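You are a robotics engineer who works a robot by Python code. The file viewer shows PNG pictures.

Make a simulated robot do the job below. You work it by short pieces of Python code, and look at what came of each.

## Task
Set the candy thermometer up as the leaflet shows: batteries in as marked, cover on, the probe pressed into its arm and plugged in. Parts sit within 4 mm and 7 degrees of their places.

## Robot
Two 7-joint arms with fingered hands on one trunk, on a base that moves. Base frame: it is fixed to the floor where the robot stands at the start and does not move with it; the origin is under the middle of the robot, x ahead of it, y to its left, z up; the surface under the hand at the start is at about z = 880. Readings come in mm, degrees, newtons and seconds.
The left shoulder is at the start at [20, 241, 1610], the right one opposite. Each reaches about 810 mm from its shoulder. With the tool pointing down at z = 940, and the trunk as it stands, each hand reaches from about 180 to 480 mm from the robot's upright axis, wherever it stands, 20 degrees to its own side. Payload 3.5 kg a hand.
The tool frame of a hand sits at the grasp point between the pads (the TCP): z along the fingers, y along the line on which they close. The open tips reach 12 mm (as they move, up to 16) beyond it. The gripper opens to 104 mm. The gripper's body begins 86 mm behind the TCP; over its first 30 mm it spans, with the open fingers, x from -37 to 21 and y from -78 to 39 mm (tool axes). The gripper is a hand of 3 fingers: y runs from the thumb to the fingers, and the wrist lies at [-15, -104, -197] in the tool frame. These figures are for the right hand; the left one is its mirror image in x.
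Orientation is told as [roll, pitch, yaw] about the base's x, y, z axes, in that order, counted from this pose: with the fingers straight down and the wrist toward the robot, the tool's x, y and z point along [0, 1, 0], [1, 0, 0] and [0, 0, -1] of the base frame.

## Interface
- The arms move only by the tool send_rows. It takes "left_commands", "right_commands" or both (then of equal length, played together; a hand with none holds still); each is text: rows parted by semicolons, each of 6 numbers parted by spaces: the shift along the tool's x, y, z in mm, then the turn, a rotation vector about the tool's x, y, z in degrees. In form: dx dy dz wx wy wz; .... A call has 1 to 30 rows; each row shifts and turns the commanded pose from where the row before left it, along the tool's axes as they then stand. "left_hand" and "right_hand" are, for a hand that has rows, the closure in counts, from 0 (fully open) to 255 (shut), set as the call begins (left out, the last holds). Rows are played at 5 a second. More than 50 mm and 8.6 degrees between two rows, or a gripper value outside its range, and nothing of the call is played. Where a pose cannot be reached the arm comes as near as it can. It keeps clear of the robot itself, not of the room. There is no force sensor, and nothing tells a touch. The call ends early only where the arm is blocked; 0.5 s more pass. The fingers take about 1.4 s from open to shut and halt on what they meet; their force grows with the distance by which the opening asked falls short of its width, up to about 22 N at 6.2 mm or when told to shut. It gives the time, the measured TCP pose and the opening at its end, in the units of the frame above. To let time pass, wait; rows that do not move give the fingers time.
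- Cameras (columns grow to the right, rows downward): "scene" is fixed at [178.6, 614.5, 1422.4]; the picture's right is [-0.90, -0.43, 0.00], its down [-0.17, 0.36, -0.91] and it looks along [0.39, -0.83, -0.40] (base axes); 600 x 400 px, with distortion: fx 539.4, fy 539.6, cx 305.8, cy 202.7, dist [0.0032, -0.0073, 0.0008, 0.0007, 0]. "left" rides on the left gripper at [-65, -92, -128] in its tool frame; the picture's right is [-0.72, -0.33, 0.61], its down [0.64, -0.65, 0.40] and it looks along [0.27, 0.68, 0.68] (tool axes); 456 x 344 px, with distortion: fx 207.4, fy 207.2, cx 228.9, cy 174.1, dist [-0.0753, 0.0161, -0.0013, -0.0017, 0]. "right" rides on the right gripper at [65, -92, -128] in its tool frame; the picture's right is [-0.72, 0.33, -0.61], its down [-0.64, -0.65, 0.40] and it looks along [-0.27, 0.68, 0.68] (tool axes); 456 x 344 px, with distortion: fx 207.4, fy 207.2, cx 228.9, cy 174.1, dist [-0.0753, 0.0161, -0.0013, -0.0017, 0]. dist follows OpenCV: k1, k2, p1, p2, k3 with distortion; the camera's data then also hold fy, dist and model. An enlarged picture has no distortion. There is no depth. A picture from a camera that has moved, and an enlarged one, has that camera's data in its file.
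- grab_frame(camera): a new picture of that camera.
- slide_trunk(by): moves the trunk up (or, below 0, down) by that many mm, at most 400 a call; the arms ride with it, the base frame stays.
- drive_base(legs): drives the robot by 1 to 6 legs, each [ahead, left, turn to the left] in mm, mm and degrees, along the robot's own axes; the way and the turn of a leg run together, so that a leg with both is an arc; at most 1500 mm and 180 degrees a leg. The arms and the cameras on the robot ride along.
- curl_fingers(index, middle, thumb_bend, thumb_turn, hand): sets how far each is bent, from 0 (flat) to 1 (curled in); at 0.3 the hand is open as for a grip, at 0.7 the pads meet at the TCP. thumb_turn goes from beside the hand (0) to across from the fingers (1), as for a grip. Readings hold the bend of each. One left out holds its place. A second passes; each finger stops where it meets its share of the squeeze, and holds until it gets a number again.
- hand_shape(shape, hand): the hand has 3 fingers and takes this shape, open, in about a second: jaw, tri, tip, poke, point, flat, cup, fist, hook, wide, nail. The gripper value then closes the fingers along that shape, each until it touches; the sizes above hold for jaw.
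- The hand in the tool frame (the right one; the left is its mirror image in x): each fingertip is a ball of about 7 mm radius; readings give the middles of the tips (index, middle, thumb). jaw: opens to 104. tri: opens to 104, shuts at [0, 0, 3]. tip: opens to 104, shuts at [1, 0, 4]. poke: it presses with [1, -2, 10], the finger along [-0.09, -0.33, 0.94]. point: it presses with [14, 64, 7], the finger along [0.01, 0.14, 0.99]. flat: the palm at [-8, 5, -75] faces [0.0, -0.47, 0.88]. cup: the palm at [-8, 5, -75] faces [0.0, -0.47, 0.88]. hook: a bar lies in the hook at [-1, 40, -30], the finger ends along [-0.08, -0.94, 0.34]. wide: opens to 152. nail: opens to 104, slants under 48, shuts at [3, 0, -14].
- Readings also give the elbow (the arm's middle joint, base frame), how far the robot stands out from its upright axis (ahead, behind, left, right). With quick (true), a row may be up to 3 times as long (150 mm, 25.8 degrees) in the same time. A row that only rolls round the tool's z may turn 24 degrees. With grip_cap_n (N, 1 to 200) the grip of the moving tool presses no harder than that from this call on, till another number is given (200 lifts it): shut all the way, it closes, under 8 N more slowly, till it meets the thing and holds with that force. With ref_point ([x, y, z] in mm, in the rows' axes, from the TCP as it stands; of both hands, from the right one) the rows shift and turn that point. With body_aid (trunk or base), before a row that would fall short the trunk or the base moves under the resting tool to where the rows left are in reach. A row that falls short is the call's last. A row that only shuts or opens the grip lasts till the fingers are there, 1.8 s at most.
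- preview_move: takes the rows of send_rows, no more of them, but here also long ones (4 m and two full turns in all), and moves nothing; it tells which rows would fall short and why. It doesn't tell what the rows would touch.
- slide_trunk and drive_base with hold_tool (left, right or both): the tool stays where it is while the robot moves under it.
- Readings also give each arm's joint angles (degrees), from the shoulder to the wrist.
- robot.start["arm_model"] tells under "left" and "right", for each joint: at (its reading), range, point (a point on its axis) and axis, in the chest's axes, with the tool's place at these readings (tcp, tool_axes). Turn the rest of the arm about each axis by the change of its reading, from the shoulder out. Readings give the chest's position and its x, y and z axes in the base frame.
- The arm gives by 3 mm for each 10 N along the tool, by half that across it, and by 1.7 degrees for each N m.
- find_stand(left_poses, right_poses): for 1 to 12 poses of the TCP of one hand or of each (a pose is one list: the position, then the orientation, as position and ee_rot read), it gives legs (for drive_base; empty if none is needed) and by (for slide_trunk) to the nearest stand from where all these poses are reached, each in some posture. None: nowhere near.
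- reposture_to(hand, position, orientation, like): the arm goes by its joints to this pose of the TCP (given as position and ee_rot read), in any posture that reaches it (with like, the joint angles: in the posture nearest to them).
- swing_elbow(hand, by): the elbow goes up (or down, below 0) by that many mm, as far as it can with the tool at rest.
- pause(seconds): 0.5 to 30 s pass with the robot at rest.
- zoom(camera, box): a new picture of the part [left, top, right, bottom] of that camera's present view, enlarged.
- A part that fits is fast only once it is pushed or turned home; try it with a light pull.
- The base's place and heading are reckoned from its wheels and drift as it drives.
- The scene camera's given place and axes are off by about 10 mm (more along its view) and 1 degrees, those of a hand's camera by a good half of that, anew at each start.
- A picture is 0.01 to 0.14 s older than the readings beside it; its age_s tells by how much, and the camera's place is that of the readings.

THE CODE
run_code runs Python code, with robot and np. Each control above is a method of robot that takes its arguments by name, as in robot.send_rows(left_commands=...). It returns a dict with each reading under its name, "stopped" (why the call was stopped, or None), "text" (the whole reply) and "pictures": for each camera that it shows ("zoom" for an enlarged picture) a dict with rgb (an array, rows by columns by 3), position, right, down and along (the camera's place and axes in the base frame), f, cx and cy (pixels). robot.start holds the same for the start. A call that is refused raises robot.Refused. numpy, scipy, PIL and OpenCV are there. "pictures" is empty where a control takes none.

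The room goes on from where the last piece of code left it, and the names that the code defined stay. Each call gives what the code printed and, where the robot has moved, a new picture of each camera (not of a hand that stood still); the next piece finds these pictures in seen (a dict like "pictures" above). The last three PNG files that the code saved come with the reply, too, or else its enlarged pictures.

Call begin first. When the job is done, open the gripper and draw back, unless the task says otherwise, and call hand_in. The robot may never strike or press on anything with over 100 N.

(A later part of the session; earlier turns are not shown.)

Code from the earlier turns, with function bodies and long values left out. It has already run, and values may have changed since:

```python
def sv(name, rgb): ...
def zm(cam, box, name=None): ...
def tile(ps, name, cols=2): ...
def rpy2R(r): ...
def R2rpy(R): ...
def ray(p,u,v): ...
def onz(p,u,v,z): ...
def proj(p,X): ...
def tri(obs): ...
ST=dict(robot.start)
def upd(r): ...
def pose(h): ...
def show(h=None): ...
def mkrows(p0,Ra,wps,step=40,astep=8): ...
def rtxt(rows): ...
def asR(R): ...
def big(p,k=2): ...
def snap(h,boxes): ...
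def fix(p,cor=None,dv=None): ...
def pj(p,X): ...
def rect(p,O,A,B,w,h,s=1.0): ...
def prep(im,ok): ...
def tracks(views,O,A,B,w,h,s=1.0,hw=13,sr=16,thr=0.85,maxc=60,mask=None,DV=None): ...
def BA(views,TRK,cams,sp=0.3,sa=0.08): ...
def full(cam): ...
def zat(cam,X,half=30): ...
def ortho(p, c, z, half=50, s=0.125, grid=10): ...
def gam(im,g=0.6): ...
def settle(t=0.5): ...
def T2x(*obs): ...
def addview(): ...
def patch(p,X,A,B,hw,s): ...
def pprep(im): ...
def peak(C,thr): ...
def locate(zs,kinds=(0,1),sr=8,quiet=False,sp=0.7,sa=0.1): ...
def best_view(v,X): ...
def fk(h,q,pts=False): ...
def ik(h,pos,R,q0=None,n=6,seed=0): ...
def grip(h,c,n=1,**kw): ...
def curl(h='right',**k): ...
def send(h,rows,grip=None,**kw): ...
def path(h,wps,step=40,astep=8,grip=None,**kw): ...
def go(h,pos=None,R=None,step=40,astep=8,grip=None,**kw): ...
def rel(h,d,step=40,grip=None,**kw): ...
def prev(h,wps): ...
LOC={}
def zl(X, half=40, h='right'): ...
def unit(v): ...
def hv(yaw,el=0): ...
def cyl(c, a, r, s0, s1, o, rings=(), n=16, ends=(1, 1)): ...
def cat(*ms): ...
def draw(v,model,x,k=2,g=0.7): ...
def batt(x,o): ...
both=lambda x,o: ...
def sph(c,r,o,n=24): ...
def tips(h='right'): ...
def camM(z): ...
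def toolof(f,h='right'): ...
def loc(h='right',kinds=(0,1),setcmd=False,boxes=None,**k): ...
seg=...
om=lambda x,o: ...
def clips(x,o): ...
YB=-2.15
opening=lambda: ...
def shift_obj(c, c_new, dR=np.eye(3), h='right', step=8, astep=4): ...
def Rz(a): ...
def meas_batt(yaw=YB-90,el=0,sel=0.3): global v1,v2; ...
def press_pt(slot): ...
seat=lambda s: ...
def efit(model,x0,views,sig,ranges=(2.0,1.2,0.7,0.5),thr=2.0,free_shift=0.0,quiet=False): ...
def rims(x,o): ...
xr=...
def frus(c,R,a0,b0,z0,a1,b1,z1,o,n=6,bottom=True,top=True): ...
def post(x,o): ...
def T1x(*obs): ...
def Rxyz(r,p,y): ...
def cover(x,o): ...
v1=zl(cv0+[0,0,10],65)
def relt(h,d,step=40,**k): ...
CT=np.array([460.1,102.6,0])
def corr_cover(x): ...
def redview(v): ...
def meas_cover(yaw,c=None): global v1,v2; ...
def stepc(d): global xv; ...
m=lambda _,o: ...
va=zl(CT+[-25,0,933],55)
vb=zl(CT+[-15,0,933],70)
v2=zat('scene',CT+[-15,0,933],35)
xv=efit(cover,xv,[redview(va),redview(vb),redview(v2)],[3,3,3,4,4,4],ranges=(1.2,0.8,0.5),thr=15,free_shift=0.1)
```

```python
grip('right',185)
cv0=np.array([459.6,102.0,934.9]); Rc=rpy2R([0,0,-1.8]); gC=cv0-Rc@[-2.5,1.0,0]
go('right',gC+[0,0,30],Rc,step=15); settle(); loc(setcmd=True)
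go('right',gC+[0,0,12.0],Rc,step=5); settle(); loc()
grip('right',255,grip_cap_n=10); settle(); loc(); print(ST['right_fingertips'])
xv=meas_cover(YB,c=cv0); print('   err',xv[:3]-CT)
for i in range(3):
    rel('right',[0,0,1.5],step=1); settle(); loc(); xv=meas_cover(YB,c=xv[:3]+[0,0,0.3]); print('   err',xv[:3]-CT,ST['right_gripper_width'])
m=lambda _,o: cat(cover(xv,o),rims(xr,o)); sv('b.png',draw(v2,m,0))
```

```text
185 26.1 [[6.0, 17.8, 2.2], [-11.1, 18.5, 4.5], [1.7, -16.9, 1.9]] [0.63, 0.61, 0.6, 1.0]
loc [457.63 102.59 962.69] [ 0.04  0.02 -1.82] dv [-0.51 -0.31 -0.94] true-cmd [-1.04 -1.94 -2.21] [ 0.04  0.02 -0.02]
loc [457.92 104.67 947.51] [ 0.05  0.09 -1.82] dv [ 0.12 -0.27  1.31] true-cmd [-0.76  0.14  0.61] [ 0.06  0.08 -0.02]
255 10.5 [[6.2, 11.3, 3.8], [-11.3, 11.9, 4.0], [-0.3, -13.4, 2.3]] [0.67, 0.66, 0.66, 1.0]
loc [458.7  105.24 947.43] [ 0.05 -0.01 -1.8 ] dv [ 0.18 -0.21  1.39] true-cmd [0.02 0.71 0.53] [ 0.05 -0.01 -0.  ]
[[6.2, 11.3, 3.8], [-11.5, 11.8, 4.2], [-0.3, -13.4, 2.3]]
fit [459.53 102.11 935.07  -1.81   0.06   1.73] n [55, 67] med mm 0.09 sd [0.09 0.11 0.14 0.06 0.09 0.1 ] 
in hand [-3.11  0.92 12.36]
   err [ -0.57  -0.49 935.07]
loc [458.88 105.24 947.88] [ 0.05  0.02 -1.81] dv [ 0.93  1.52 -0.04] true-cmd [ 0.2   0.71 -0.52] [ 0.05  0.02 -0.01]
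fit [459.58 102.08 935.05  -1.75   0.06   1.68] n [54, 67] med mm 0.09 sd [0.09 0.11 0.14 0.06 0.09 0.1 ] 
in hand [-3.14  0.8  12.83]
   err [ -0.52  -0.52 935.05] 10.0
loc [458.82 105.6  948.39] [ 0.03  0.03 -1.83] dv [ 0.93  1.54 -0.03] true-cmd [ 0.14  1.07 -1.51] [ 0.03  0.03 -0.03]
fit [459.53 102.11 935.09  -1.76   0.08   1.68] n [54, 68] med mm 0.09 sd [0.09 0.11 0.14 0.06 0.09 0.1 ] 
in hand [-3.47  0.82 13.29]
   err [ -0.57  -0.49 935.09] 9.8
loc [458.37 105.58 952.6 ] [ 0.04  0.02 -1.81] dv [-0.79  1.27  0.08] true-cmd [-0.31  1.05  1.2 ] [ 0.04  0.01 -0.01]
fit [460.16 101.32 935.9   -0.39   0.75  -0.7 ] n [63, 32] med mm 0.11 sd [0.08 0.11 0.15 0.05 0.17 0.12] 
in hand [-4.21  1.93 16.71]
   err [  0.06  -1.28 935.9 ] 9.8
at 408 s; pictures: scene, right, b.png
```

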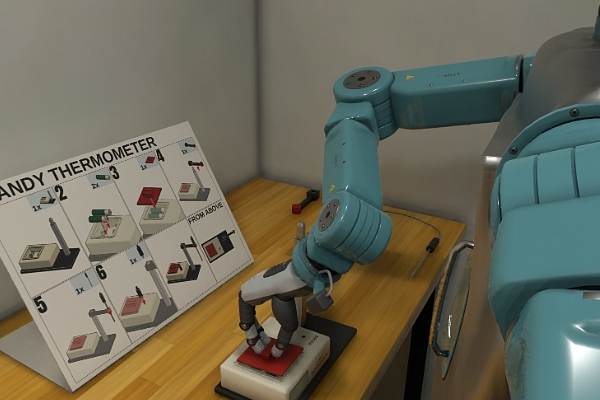

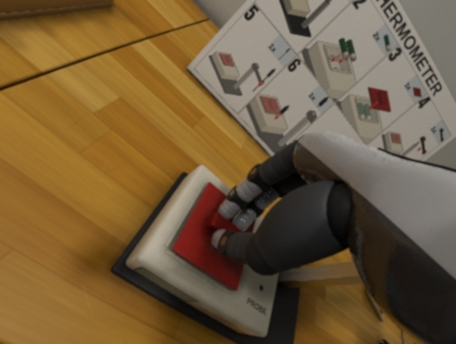

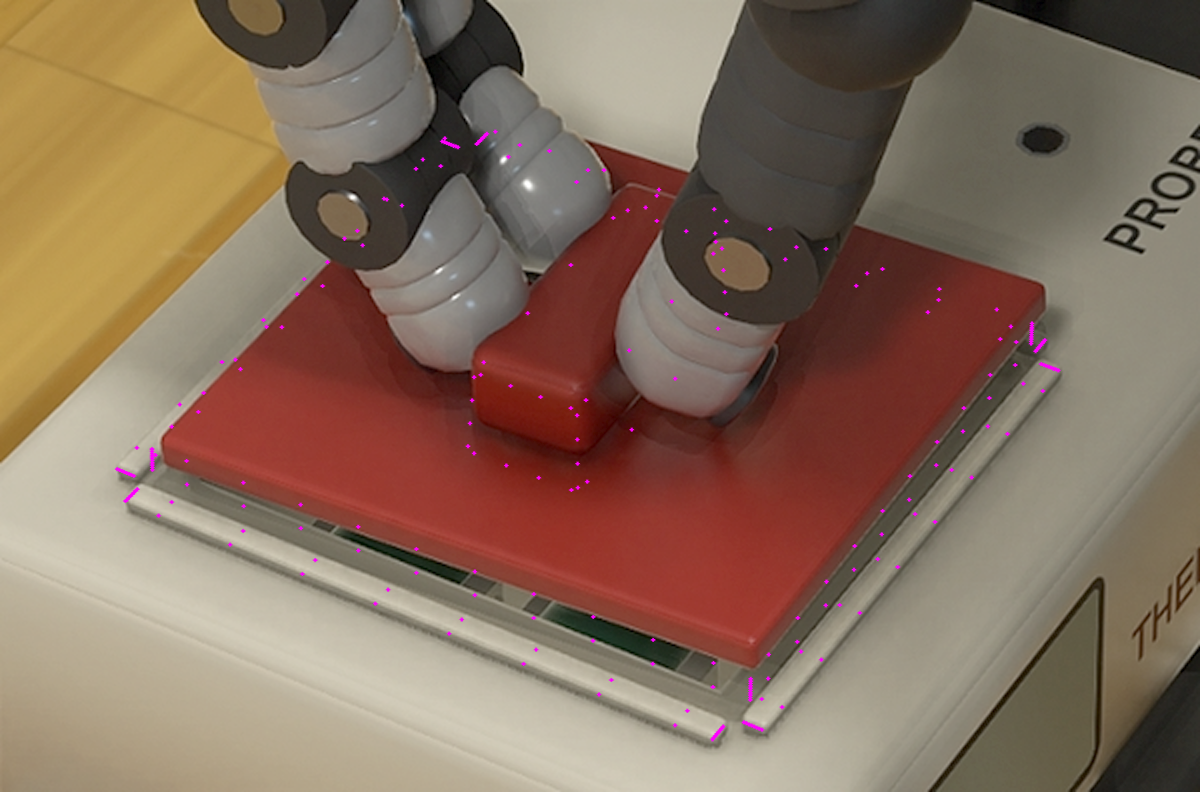

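```python
inc=np.array([-3.1,0.8,12.5])
xv=meas_cover(YB); print('   err',xv[:3]-CT)
CT2=CT+[0.25,0.0,0]
shift_obj(xv[:3],CT2+[0,0,938],corr_cover(xv),step=2); settle(); loc(); xv=meas_cover(YB); print('   err',xv[:3]-CT)
shift_obj(xv[:3],CT2+[0,0,936.5],Rz(YB-xv[3]),step=1); settle(); loc(); xv=meas_cover(YB); print('   err',xv[:3]-CT)
m=lambda _,o: cat(cover(xv,o)); sv('a.png',draw(v1,m,0)); sv('b.png',draw(v2,m,0))
```

```text
fit [458.6  102.38 940.07  -1.87  -0.32   2.9 ] n [66, 65] med mm 0.12 sd [0.1  0.12 0.15 0.06 0.1  0.1 ] 
in hand [-3.2   0.34 12.53]
   err [ -1.5   -0.22 940.07]
loc [459.59 105.68 950.4 ] [ 0.16 -2.69 -2.29] dv [0.15 0.27 0.53] true-cmd [-0.21  0.97  1.09] [-0.15  0.22 -0.2 ]
fit [460.72 102.24 937.29  -0.64   0.04  -1.18] n [58, 58] med mm 0.08 sd [0.09 0.11 0.14 0.05 0.1  0.11] 
in hand [-3.44  0.64 13.15]
   err [  0.62  -0.36 937.29]
loc [459.6  105.99 950.21] [ 0.16 -2.71 -3.59] dv [-0.78  0.93  0.12] true-cmd [0.07 0.89 1.68] [-0.14  0.21 -0.  ]
fit [460.62 102.53 937.13  -2.64  -0.82  -1.91] n [66, 65] med mm 0.1 sd [0.1  0.11 0.14 0.06 0.1  0.11] 
in hand [-3.43  0.62 13.12]
   err [  0.52  -0.07 937.13]
at 412 s; pictures: scene, a.png, b.png
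```

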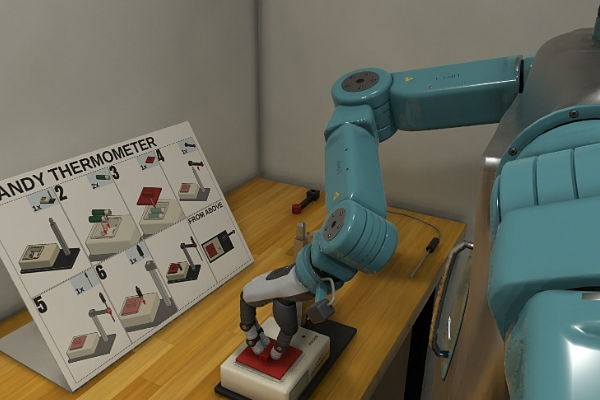

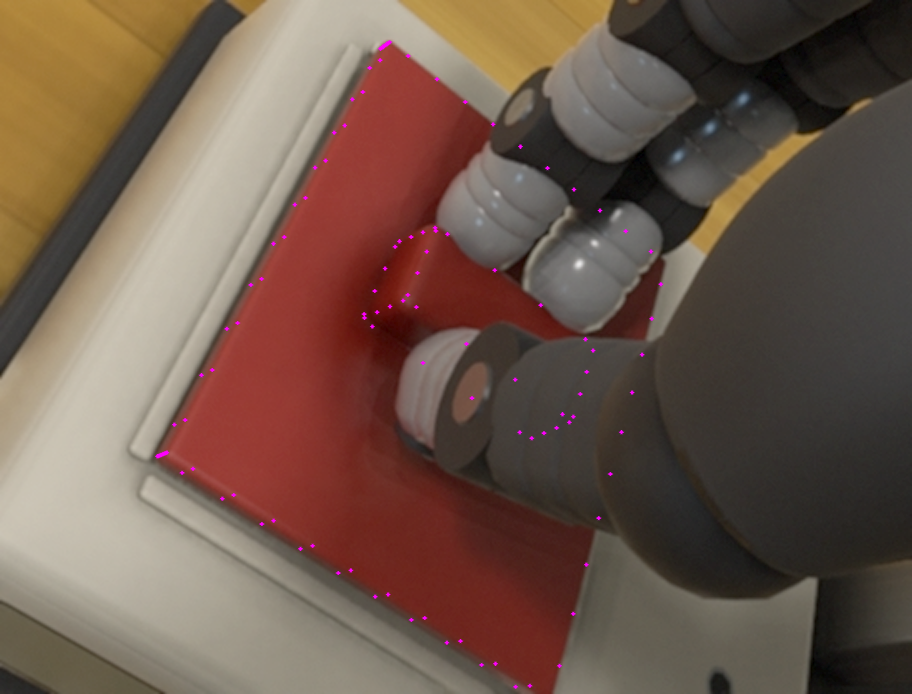

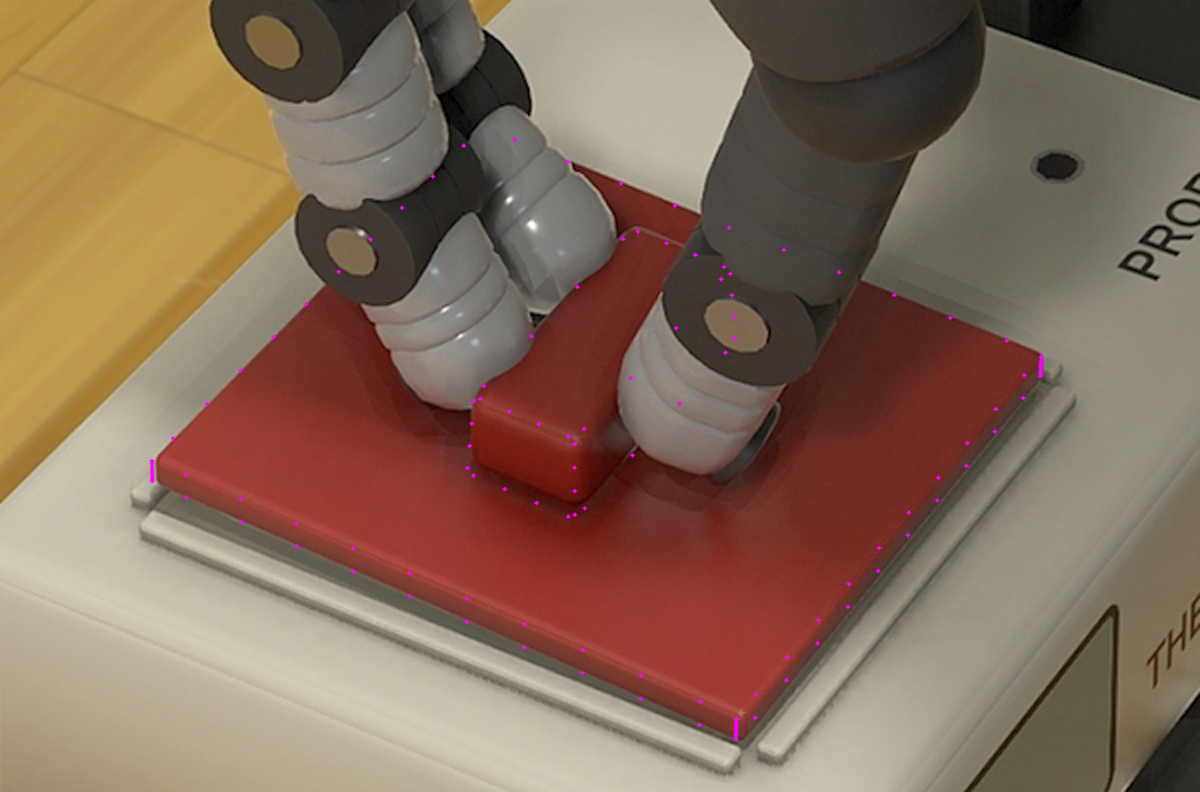

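```python
shift_obj(xv[:3],CT2+[-0.1,0,936.6],Rxyz(0.5,1.5,0.3),step=1); settle(); loc(); xv=meas_cover(YB); print('   err',xv[:3]-CT)
for i in range(3):
    d=np.clip(CT2[:2]-xv[:2],-0.6,0.6)*0.7
    rel('right',[d[0],d[1],-2],step=1); settle(); loc(); xv=meas_cover(YB); print('   err',xv[:3]-CT)
m=lambda _,o: cat(cover(xv,o)); sv('a.png',draw(v1,m,0)); sv('b.png',draw(v2,m,0))
```

```text
loc [460.11 106.41 949.09] [ 0.53 -1.36 -3.12] dv [-0.67  0.67 -0.51] true-cmd [0.63 1.35 1.04] [-0.18  0.02  0.19]
fit [460.67 102.91 936.23  -2.45  -1.52  -0.65] n [66, 67] med mm 0.1 sd [0.09 0.11 0.14 0.06 0.1  0.11] 
in hand [-3.58  0.45 12.84]
   err [  0.57   0.31 936.23]
loc [460.09 105.99 947.07] [ 0.53 -1.37 -3.1 ] dv [-0.34  0.63 -0.06] true-cmd [0.83 1.16 1.02] [-0.19  0.02  0.22]
fit [460.49 102.76 934.75  -2.46   0.15   0.62] n [55, 64] med mm 0.11 sd [0.1  0.11 0.15 0.06 0.1  0.11] 
in hand [-3.32  0.29 12.3 ]
   err [  0.39   0.16 934.75]
loc [459.93 105.4  946.54] [ 0.6  -1.4  -3.11] dv [-0.06  1.31 -0.56] true-cmd [0.78 0.68 2.49] [-0.12 -0.02  0.21]
fit [460.66 102.01 934.24  -2.36  -0.12   0.28] n [62, 67] med mm 0.08 sd [0.09 0.11 0.14 0.06 0.09 0.1 ] 
in hand [-3.47  0.61 12.29]
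   err [  0.56  -0.59 934.24]
loc [459.86 105.77 946.61] [ 0.66 -1.41 -3.17] dv [-0.09  1.33 -0.52] true-cmd [0.92 0.64 4.56] [-0.06 -0.03  0.15]
fit [460.57 102.08 934.35  -2.5   -0.09   0.37] n [56, 64] med mm 0.08 sd [0.09 0.11 0.14 0.05 0.09 0.1 ] 
in hand [-3.79  0.61 12.24]
   err [  0.47  -0.52 934.35]
at 419 s; pictures: scene, right, a.png, b.png
```

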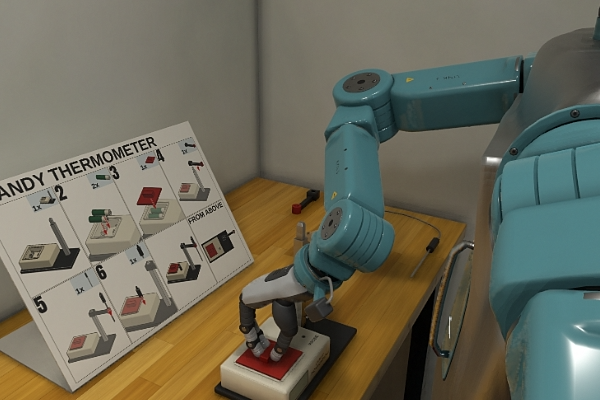

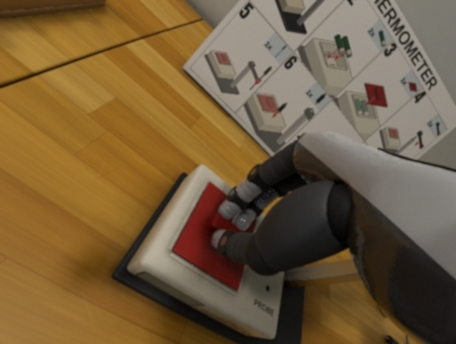

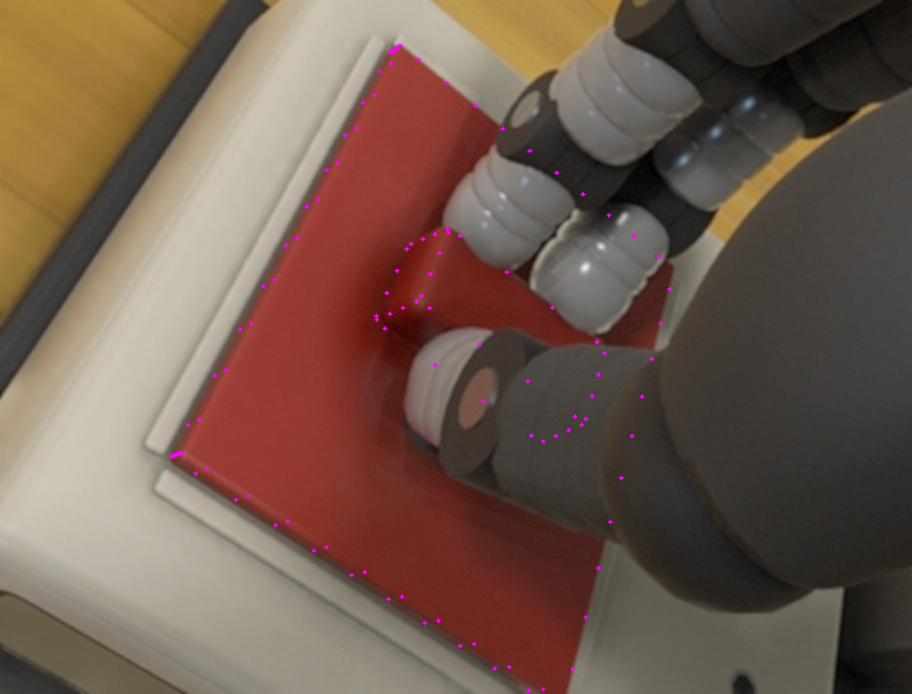

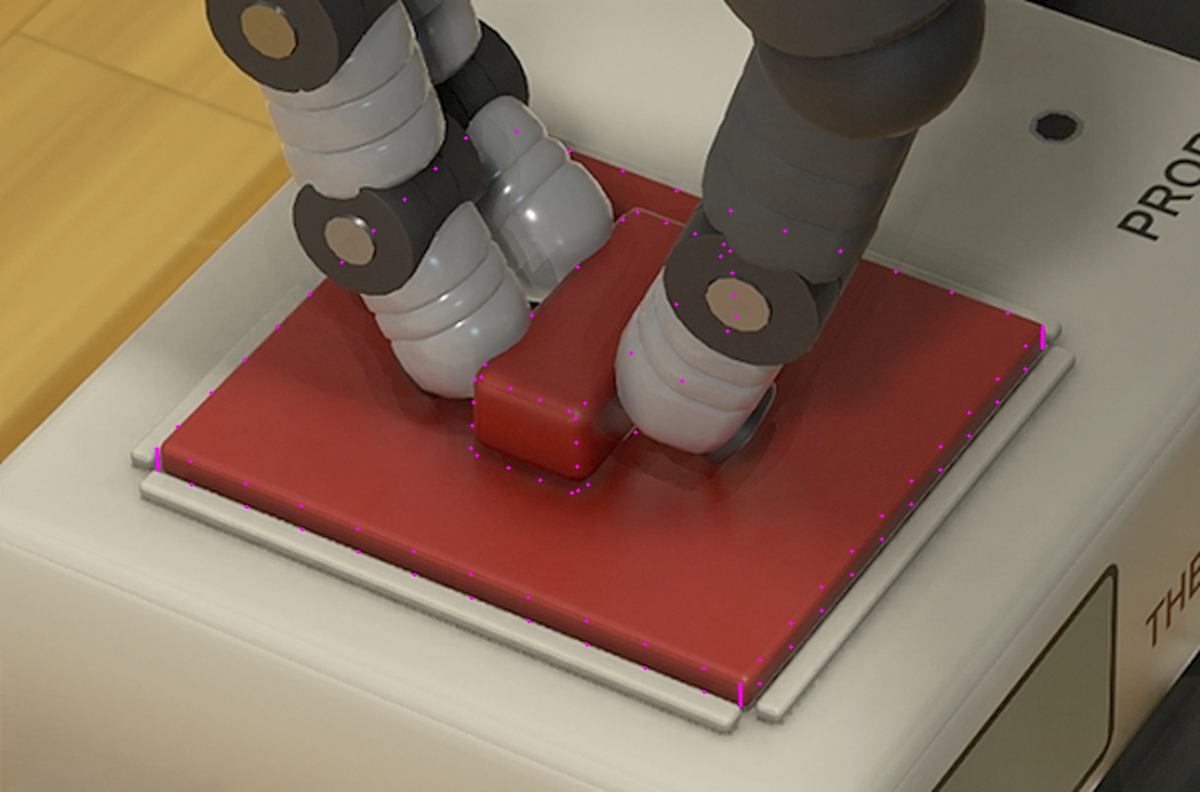

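```python
for dz in (-2,5.5,1.2):
    rel('right',[0,0,dz],step=1.5); settle(); loc(); xv=meas_cover(YB,c=xv[:3]); print('   err',xv[:3]-CT)
rel('right',[0,0,-3],step=1.5)
grip('right',175); rel('right',[0,0,25],step=8); go('right',[500,70,1000],[0,0,5],step=15); settle(); loc()
vb=zl(CT+[0,-20,933],85); v2=zat('scene',CT+[0,-20,933],55)
xv=efit(cover,xv,[redview(vb),redview(v2)],[3,3,3,4,4,4],ranges=(1.2,0.8,0.5),thr=15,free_shift=0.1); print(xv[:3]-CT)
sv('a.png',gam(big(vb))); sv('b.png',gam(big(v2)))
SK=[zl([440,40,931],25),zat('scene',[440,40,931],17)]
go('right',[470,60,1000],[0,0,-10],step=15); settle(); loc(); SK.append(zl([440,40,931],25))
tile([gam(s['rgb']) for s in SK],'c.png',3)
```

```text
off by [ 2.06 -0.43  6.55] 0.1
loc [459.59 105.8  946.56] [ 0.7  -1.45 -3.22] dv [-0.1   1.37 -0.5 ] true-cmd [0.65 0.67 6.51] [-0.03 -0.07  0.1 ]
fit [460.63 102.05 934.28  -2.38  -0.13   0.27] n [53, 67] med mm 0.06 sd [0.09 0.11 0.14 0.06 0.09 0.1 ] 
in hand [-3.83  0.93 12.26]
   err [  0.53  -0.55 934.28]
loc [459.8  105.78 946.8 ] [ 0.52 -1.41 -3.2 ] dv [-0.8   1.01 -0.6 ] true-cmd [0.86 0.65 1.25] [-0.2  -0.03  0.11]
fit [460.63 102.12 934.32  -2.5   -0.08   0.41] n [56, 63] med mm 0.08 sd [0.09 0.11 0.14 0.06 0.09 0.1 ] 
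in hand [-3.72  0.72 12.47]
   err [  0.53  -0.48 934.32]
loc [459.7  105.79 947.12] [ 0.5  -1.37 -3.17] dv [-0.84  1.02 -0.46] true-cmd [0.77 0.66 0.36] [-0.22  0.02  0.15]
fit [460.61 102.09 934.31  -2.43  -0.09   0.3 ] n [56, 66] med mm 0.08 sd [0.09 0.11 0.14 0.06 0.09 0.1 ] 
in hand [-3.75  0.8  12.79]
   err [  0.51  -0.51 934.31]
175 35.6 [[6.2, 23.2, 4.5], [-11.4, 22.5, 4.0], [1.0, -28.1, 3.2]] [0.57, 0.58, 0.54, 1.0]
loc [ 499.31   71.02 1001.59] [-0.17 -0.03  5.1 ] dv [0.04 0.18 1.14] true-cmd [-0.69  1.02  1.59] [-0.17 -0.05  0.1 ]
fit [459.96 102.46 934.79  -1.63  -0.02  -0.49] n [70, 80] med mm 0.1 sd [0.05 0.08 0.11 0.04 0.09 0.1 ] 
[ -0.14  -0.14 934.79]
loc [ 469.25   61.34 1001.4 ] [ 0.08 -0.09 -9.91] dv [ 0.27  1.41 -0.55] true-cmd [-0.75  1.34  1.4 ] [ 0.07 -0.1   0.09]
at 432 s; pictures: scene, right, a.png, b.png, c.png
```

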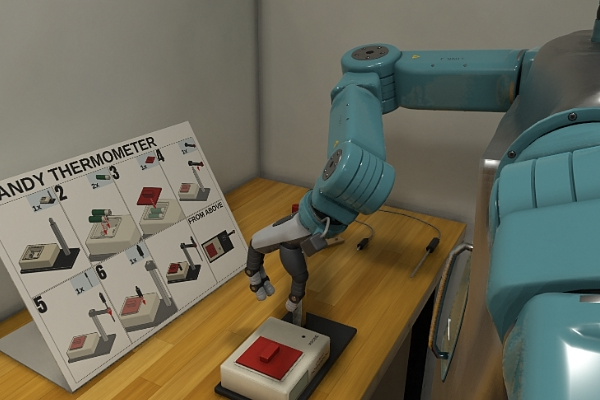

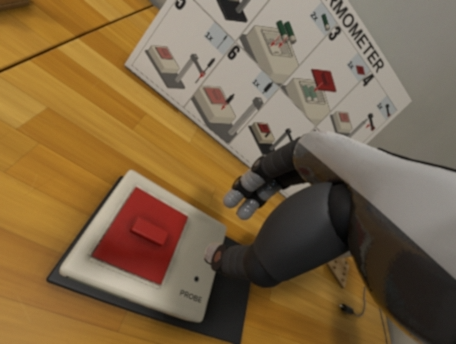

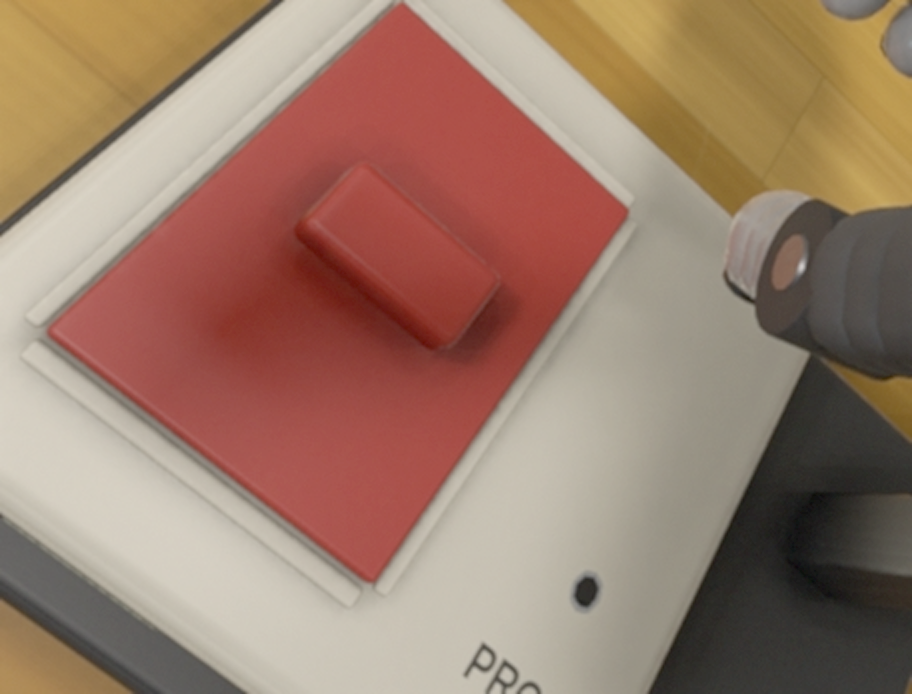

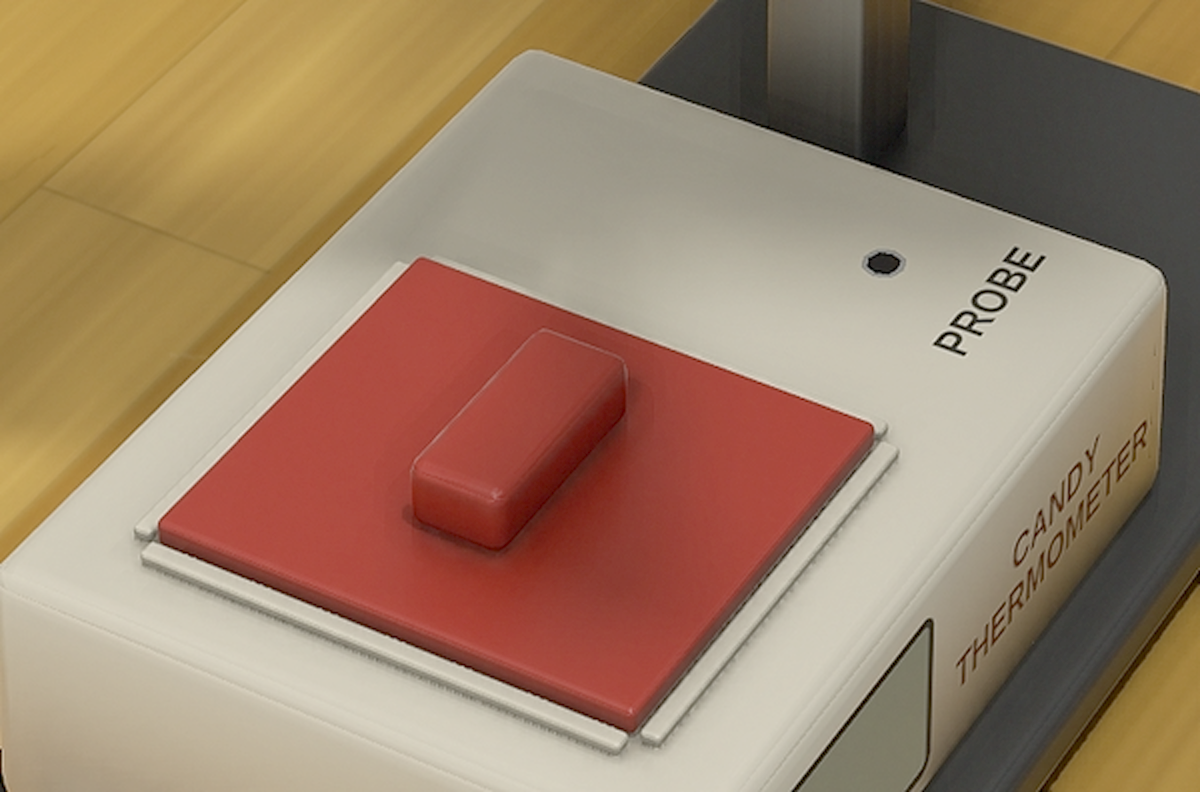

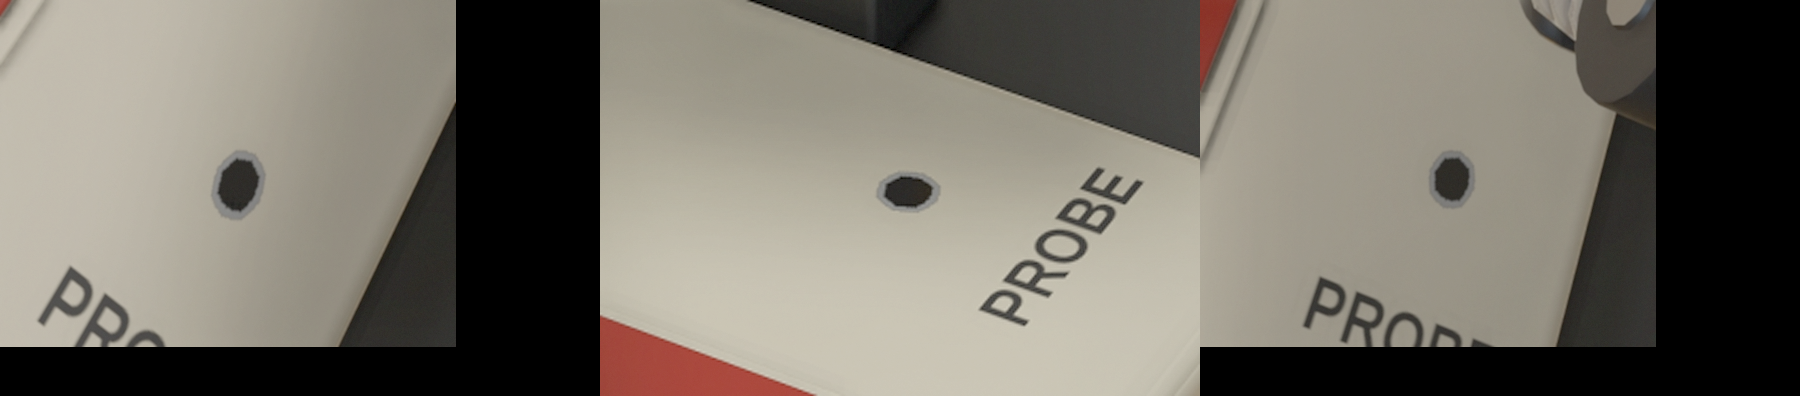

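```python
SOCK,e=T1x((SK[0],238.5,185),(SK[1],309,192),(SK[2],252,179)); print(SOCK,e)
wp=[([500,85,1060],[0,0,0]),([500,85,1135],[0,0,0]),([520,-130,1135],[0,0,0]),([600,-350,1030],[0,0,-10]),([640,-440,990],[0,0,-10])]
if prev('right',wp):
    path('right',wp,step=30); settle(); loc(); show('right')
    AV=[zl([700,-475,890],75)]
    go('right',[700,-480,1000],[0,12,-25]); settle(); loc(); show('right'); AV.append(zl([700,-475,890],85)); AV.append(zat('scene',[700,-475,890],30))
    sv('a.png',gam(big(AV[0]))); sv('b.png',gam(big(AV[1]))); sv('c.png',gam(big(AV[2])))
```

```text
[439.7  38.7 931. ] [0.03, 0.05, 0.08]
15 every row is in reach
loc [ 643.17 -439.11  991.79] [-0.05  0.04 -9.75] dv [0. 0. 0.] true-cmd [3.17 0.89 1.79] [-0.04  0.05  0.25]
right [641.3, -440.1, 991.5] [0.1, 0.1, -9.9] w 32.7 q [86.2, 69.8, -98.5, 81.2, 69.8, -40.7, 32.9] el [269.5, -463.6, 1266.6]
loc [ 701.73 -479.24 1002.66] [ -0.06  11.82 -25.18] dv [0. 0. 0.] true-cmd [1.73 0.76 2.66] [-0.13 -0.14 -0.16]
right [701.4, -480.9, 1002.9] [-0.1, 11.9, -25.1] w 32.7 q [86.6, 42.7, -92.7, 28.7, 88.4, -56.9, 13.4] el [380.0, -373.1, 1256.0]
at 441 s; pictures: scene, right, a.png, b.png, c.png
```

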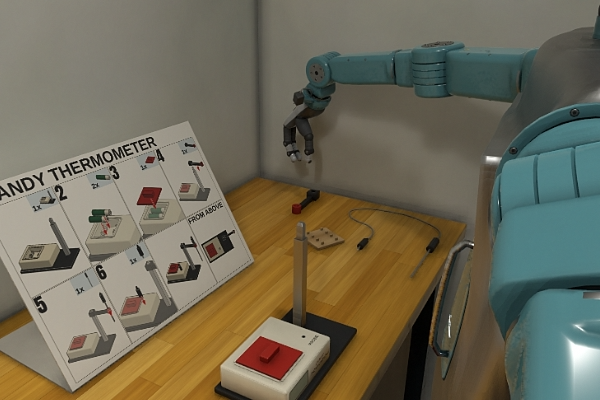

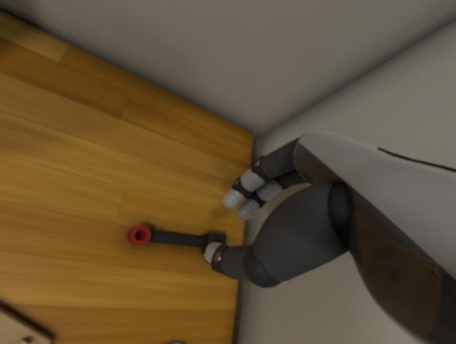

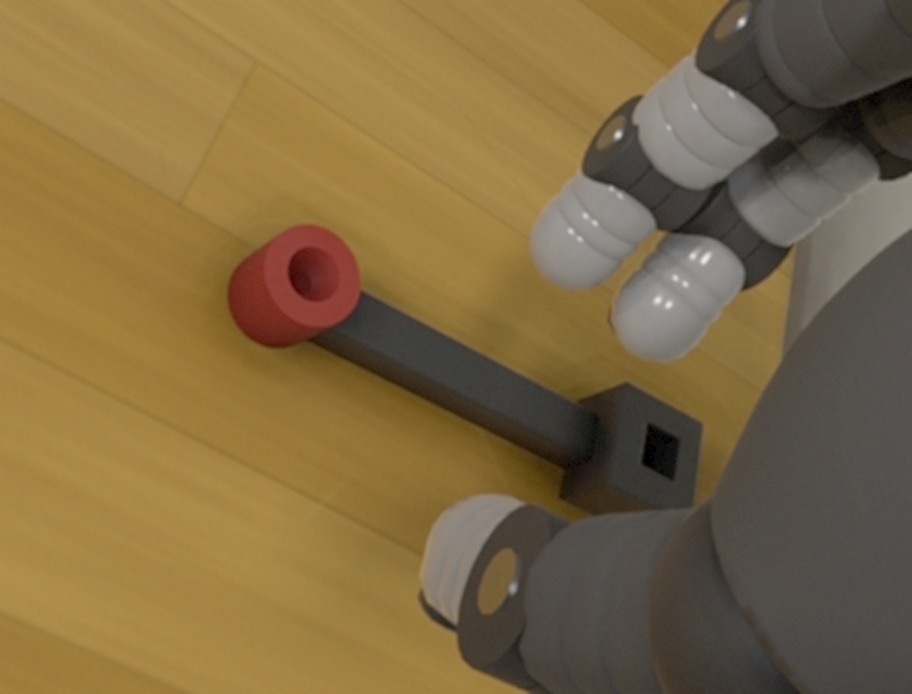

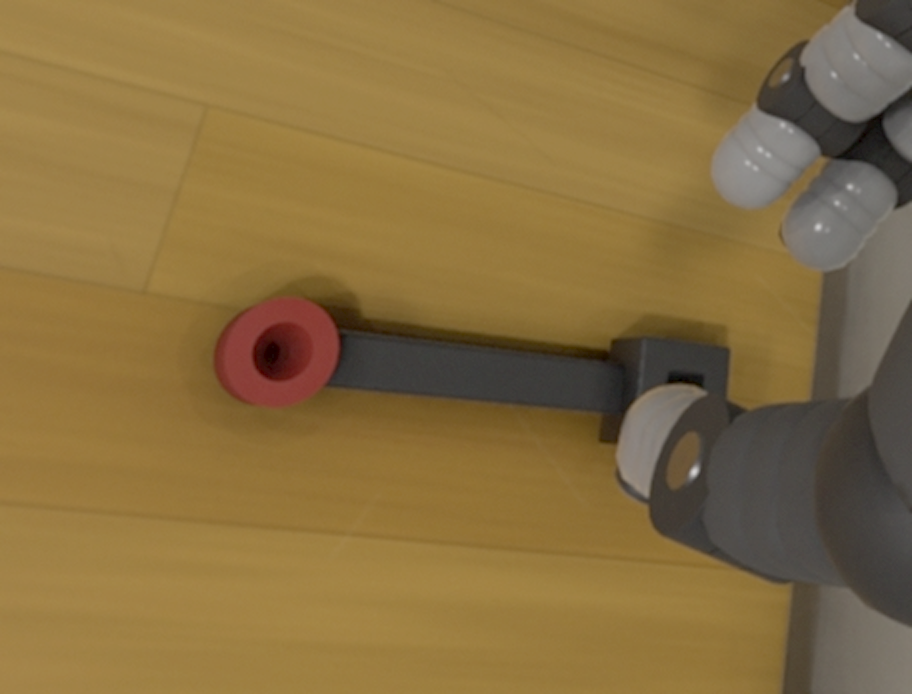

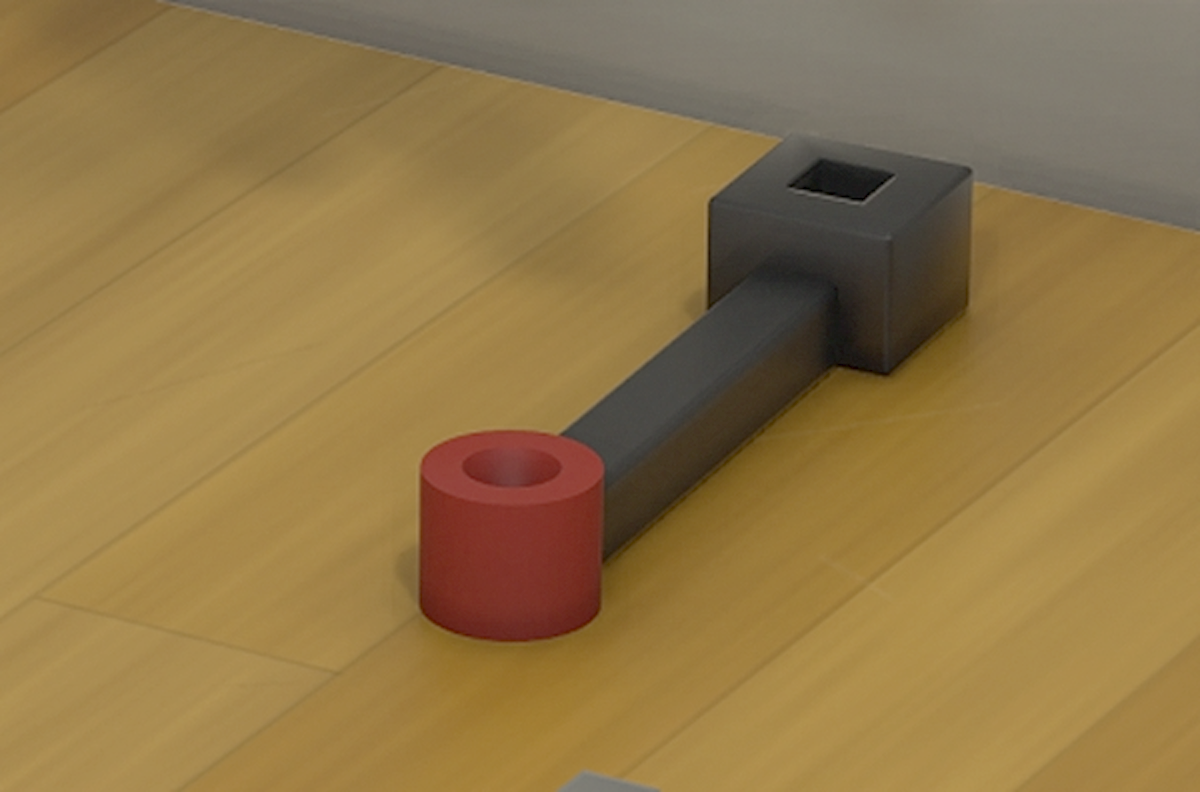

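```python
print('ring top',T2x((AV[0],313,275),(AV[1],283,351),(AV[2],512,467)))
print('hole',T2x((AV[0],660,449),(AV[2],841,180)))
print('hub c1',T2x((AV[0],627,383),(AV[1],643,337),(AV[2],709,200)))
print('hub c2',T2x((AV[0],702,424),(AV[1],728,348),(AV[2],791,135)))
print('edge',onz(AV[1],823,272,881.5),onz(AV[1],393,300,881.5),onz(AV[1],411.5,136,881.5),onz(AV[2],300,45,881.5))
AD=[90,26,22,12,12,12.2,20,11]
def armm(x,o):
    L,hw,hh,bw,bh,rr,rh,ho=x[6:14] if len(x)>6 else AD
    R=Rxyz(x[4],x[5],0); R=Rz(x[3])@R; c=np.array(x[:3])   # c: hub bottom centre, local x toward ring
    hub=frus(c,R,hw,hw,0,hw,hw,hh,o,n=6)
    bar=frus(c+R@[(hw/2+L-rr)/2,0,0],R,L-rr-hw/2,bw,0,L-rr-hw/2,bw,bh,o,n=10)
    keep=np.abs(bar[1]@R[:,0])>0.9; bar=(bar[0],bar[1],bar[2]&keep)
    ring=cyl(c+R@[L,0,0],R[:,2],rr,0,rh,o,n=6)
    t=np.linspace(0,2*np.pi,20,endpoint=False)[:,None]; u,v=R[:,0],R[:,1]
    top=(c+R@[L,0,rh]+rr*(np.cos(t)*u+np.sin(t)*v),-np.sin(t)*u+np.cos(t)*v,np.ones(20,bool))
    K=[c+R@[a*ho/2,b*ho/2,hh] for a,b in[(1,1),(1,-1),(-1,-1),(-1,1)]]
    return cat(hub,bar,ring,top,*[seg(K[i],K[(i+1)%4],4) for i in range(4)])
```

```text
ring top (array([ 691. , -432.6,  899.1]), [0.65, 0.42, 0.34])
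hole (array([ 693.5, -528.3,  900.8]), [0.89, 0.89])
hub c1 (array([ 704.7, -514.6,  901. ]), [0.72, 0.41, 0.42])
hub c2 (array([ 705.3, -539.5,  900.8]), [0.78, 0.38, 0.48])
edge [  680.51 -1120.43   881.5 ] [ 644.27 -577.27  881.5 ] [ 732.76 -582.03  881.5 ] [ 753.67 -582.59  881.5 ]
at 441 s; pictures: none, as the robot has not moved
```

```python
xa=efit(armm,[693.2,-527.5,881.3,91.3,0,0,95,25,20,12,12,12,18,11],AV,[2,2,1,2,.05,.05,2,2,2,2,2,2,2,2],ranges=(2,1.2,0.8,0.5),thr=1.0,free_shift=0.5)
tile([draw(p,armm,xa,k=1) for p in AV],'a.png')
AD=list(xa[6:])
Rg=rpy2R([0,0,xa[3]-90]); 
for s in (30,45):
    g=xa[:3]+hv(xa[3])*s+[0,0,11.5]; o=ik('right',g,Rg,n=2)[0]; print(g,o,fk('right',o[2],True)[2][[3,5]])
    prev('right',[(g+[0,0,40],Rg),(g,Rg)])
```

```text
fit [ 692.88 -528.13  881.01   91.01    0.03    0.02   95.49   25.39   19.48
   11.52   11.04   11.03   17.85   10.25] n [145, 128, 144] med mm 0.1 sd [0.27 0.33 0.29 0.03 0.04 0.04 0.14 0.05 0.06 0.05 0.07 0.02 0.06 0.08] ('shift', array([ 0.39, -0.78, -0.07,  0.7 ,  0.3 ,  0.13]))
[ 692.36 -498.13  892.51] (np.float64(4.4), np.float64(10.824851713814912), array([ 68.,  39., -69.,  12., 110., -41., -47.])) [[ 371.09 -357.91 1186.78]
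 [ 586.28 -510.78 1093.76]]
3 right hand would fall short: row 3 (row 3: the arm is stretched; short by 17.0 mm and 0.0 degrees; the last pose is in reach with the trunk moved by -150.0 mm; with body_aid the robot looks for a place from which the rows are in reach)
[ 692.09 -483.14  892.51] (np.float64(0.1), np.float64(0.26504638982677936), array([ 60.,  40., -41.,  23.,  79., -44., -36.])) [[ 354.47 -368.43 1169.68]
 [ 588.22 -498.25 1087.02]]
3 every row is in reach
at 441 s; pictures: scene, a.png
```

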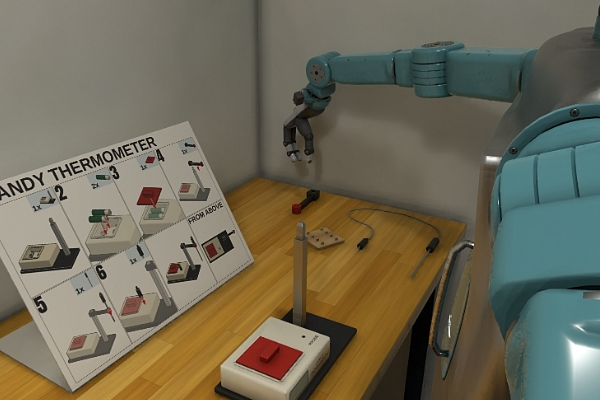

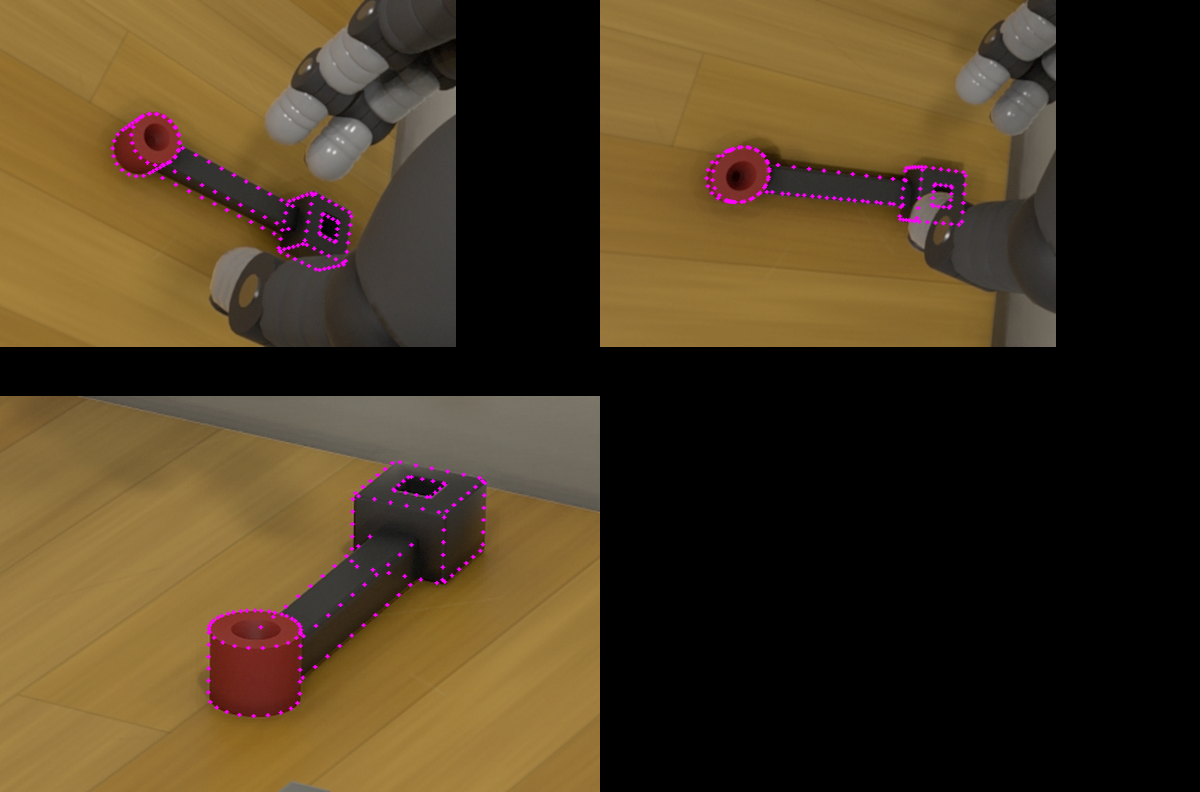

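```python
gR=xa[:3]+hv(xa[3])*50-Rg@[-2.5,1.2,0]
go('right',gR+[0,0,70],Rg,step=25); go('right',gR+[0,0,30],Rg,step=10); settle(); loc(); show('right')
def meas_arm(x0,half=80,sig=[2,2,1,2,.05,.05],sh=0.4,rg=(2,1.2,0.8,0.5),at=None):
    global v1,v2
    c=np.array(x0[:3])+hv(x0[3])*45+[0,0,10] if at is None else at
    v1=zl(c,half); v2=zat('scene',c,50)
    x=efit(armm,x0[:6],[v1,v2],sig,ranges=rg,thr=1.0,free_shift=sh)
    tp,tR=LOC['right']['tp'],LOC['right']['tR']; print('hub in hand',tR.T@(x[:3]-tp)); return x
x=meas_arm(xa)
m=lambda _,o: cat(tips()(0,o),armm(x,o)); sv('a.png',draw(v1,m,0)); sv('b.png',draw(v2,m,0))
```

```text
loc [ 689.56 -475.14  912.12] [-0.25 -0.16  1.17] dv [0. 0. 0.] true-cmd [-1.2   0.52  1.12] [-0.24 -0.16  0.16]
right [690.9, -476.2, 910.5] [-0.3, -0.1, 1.3] w 32.7 q [69.1, 49.9, -82.0, 37.1, 104.4, -35.3, -24.4] el [338.5, -401.0, 1202.8]
fit [ 692.07 -527.94  881.     90.98    0.04    0.08] n [109, 136] med mm 0.1 sd [0.21 0.25 0.22 0.03 0.05 0.03] ('shift', array([-0.23,  0.43, -0.47, -0.34]))
hub in hand [-52.7    1.34  31.35]
at 444 s; pictures: scene, right, a.png, b.png
```

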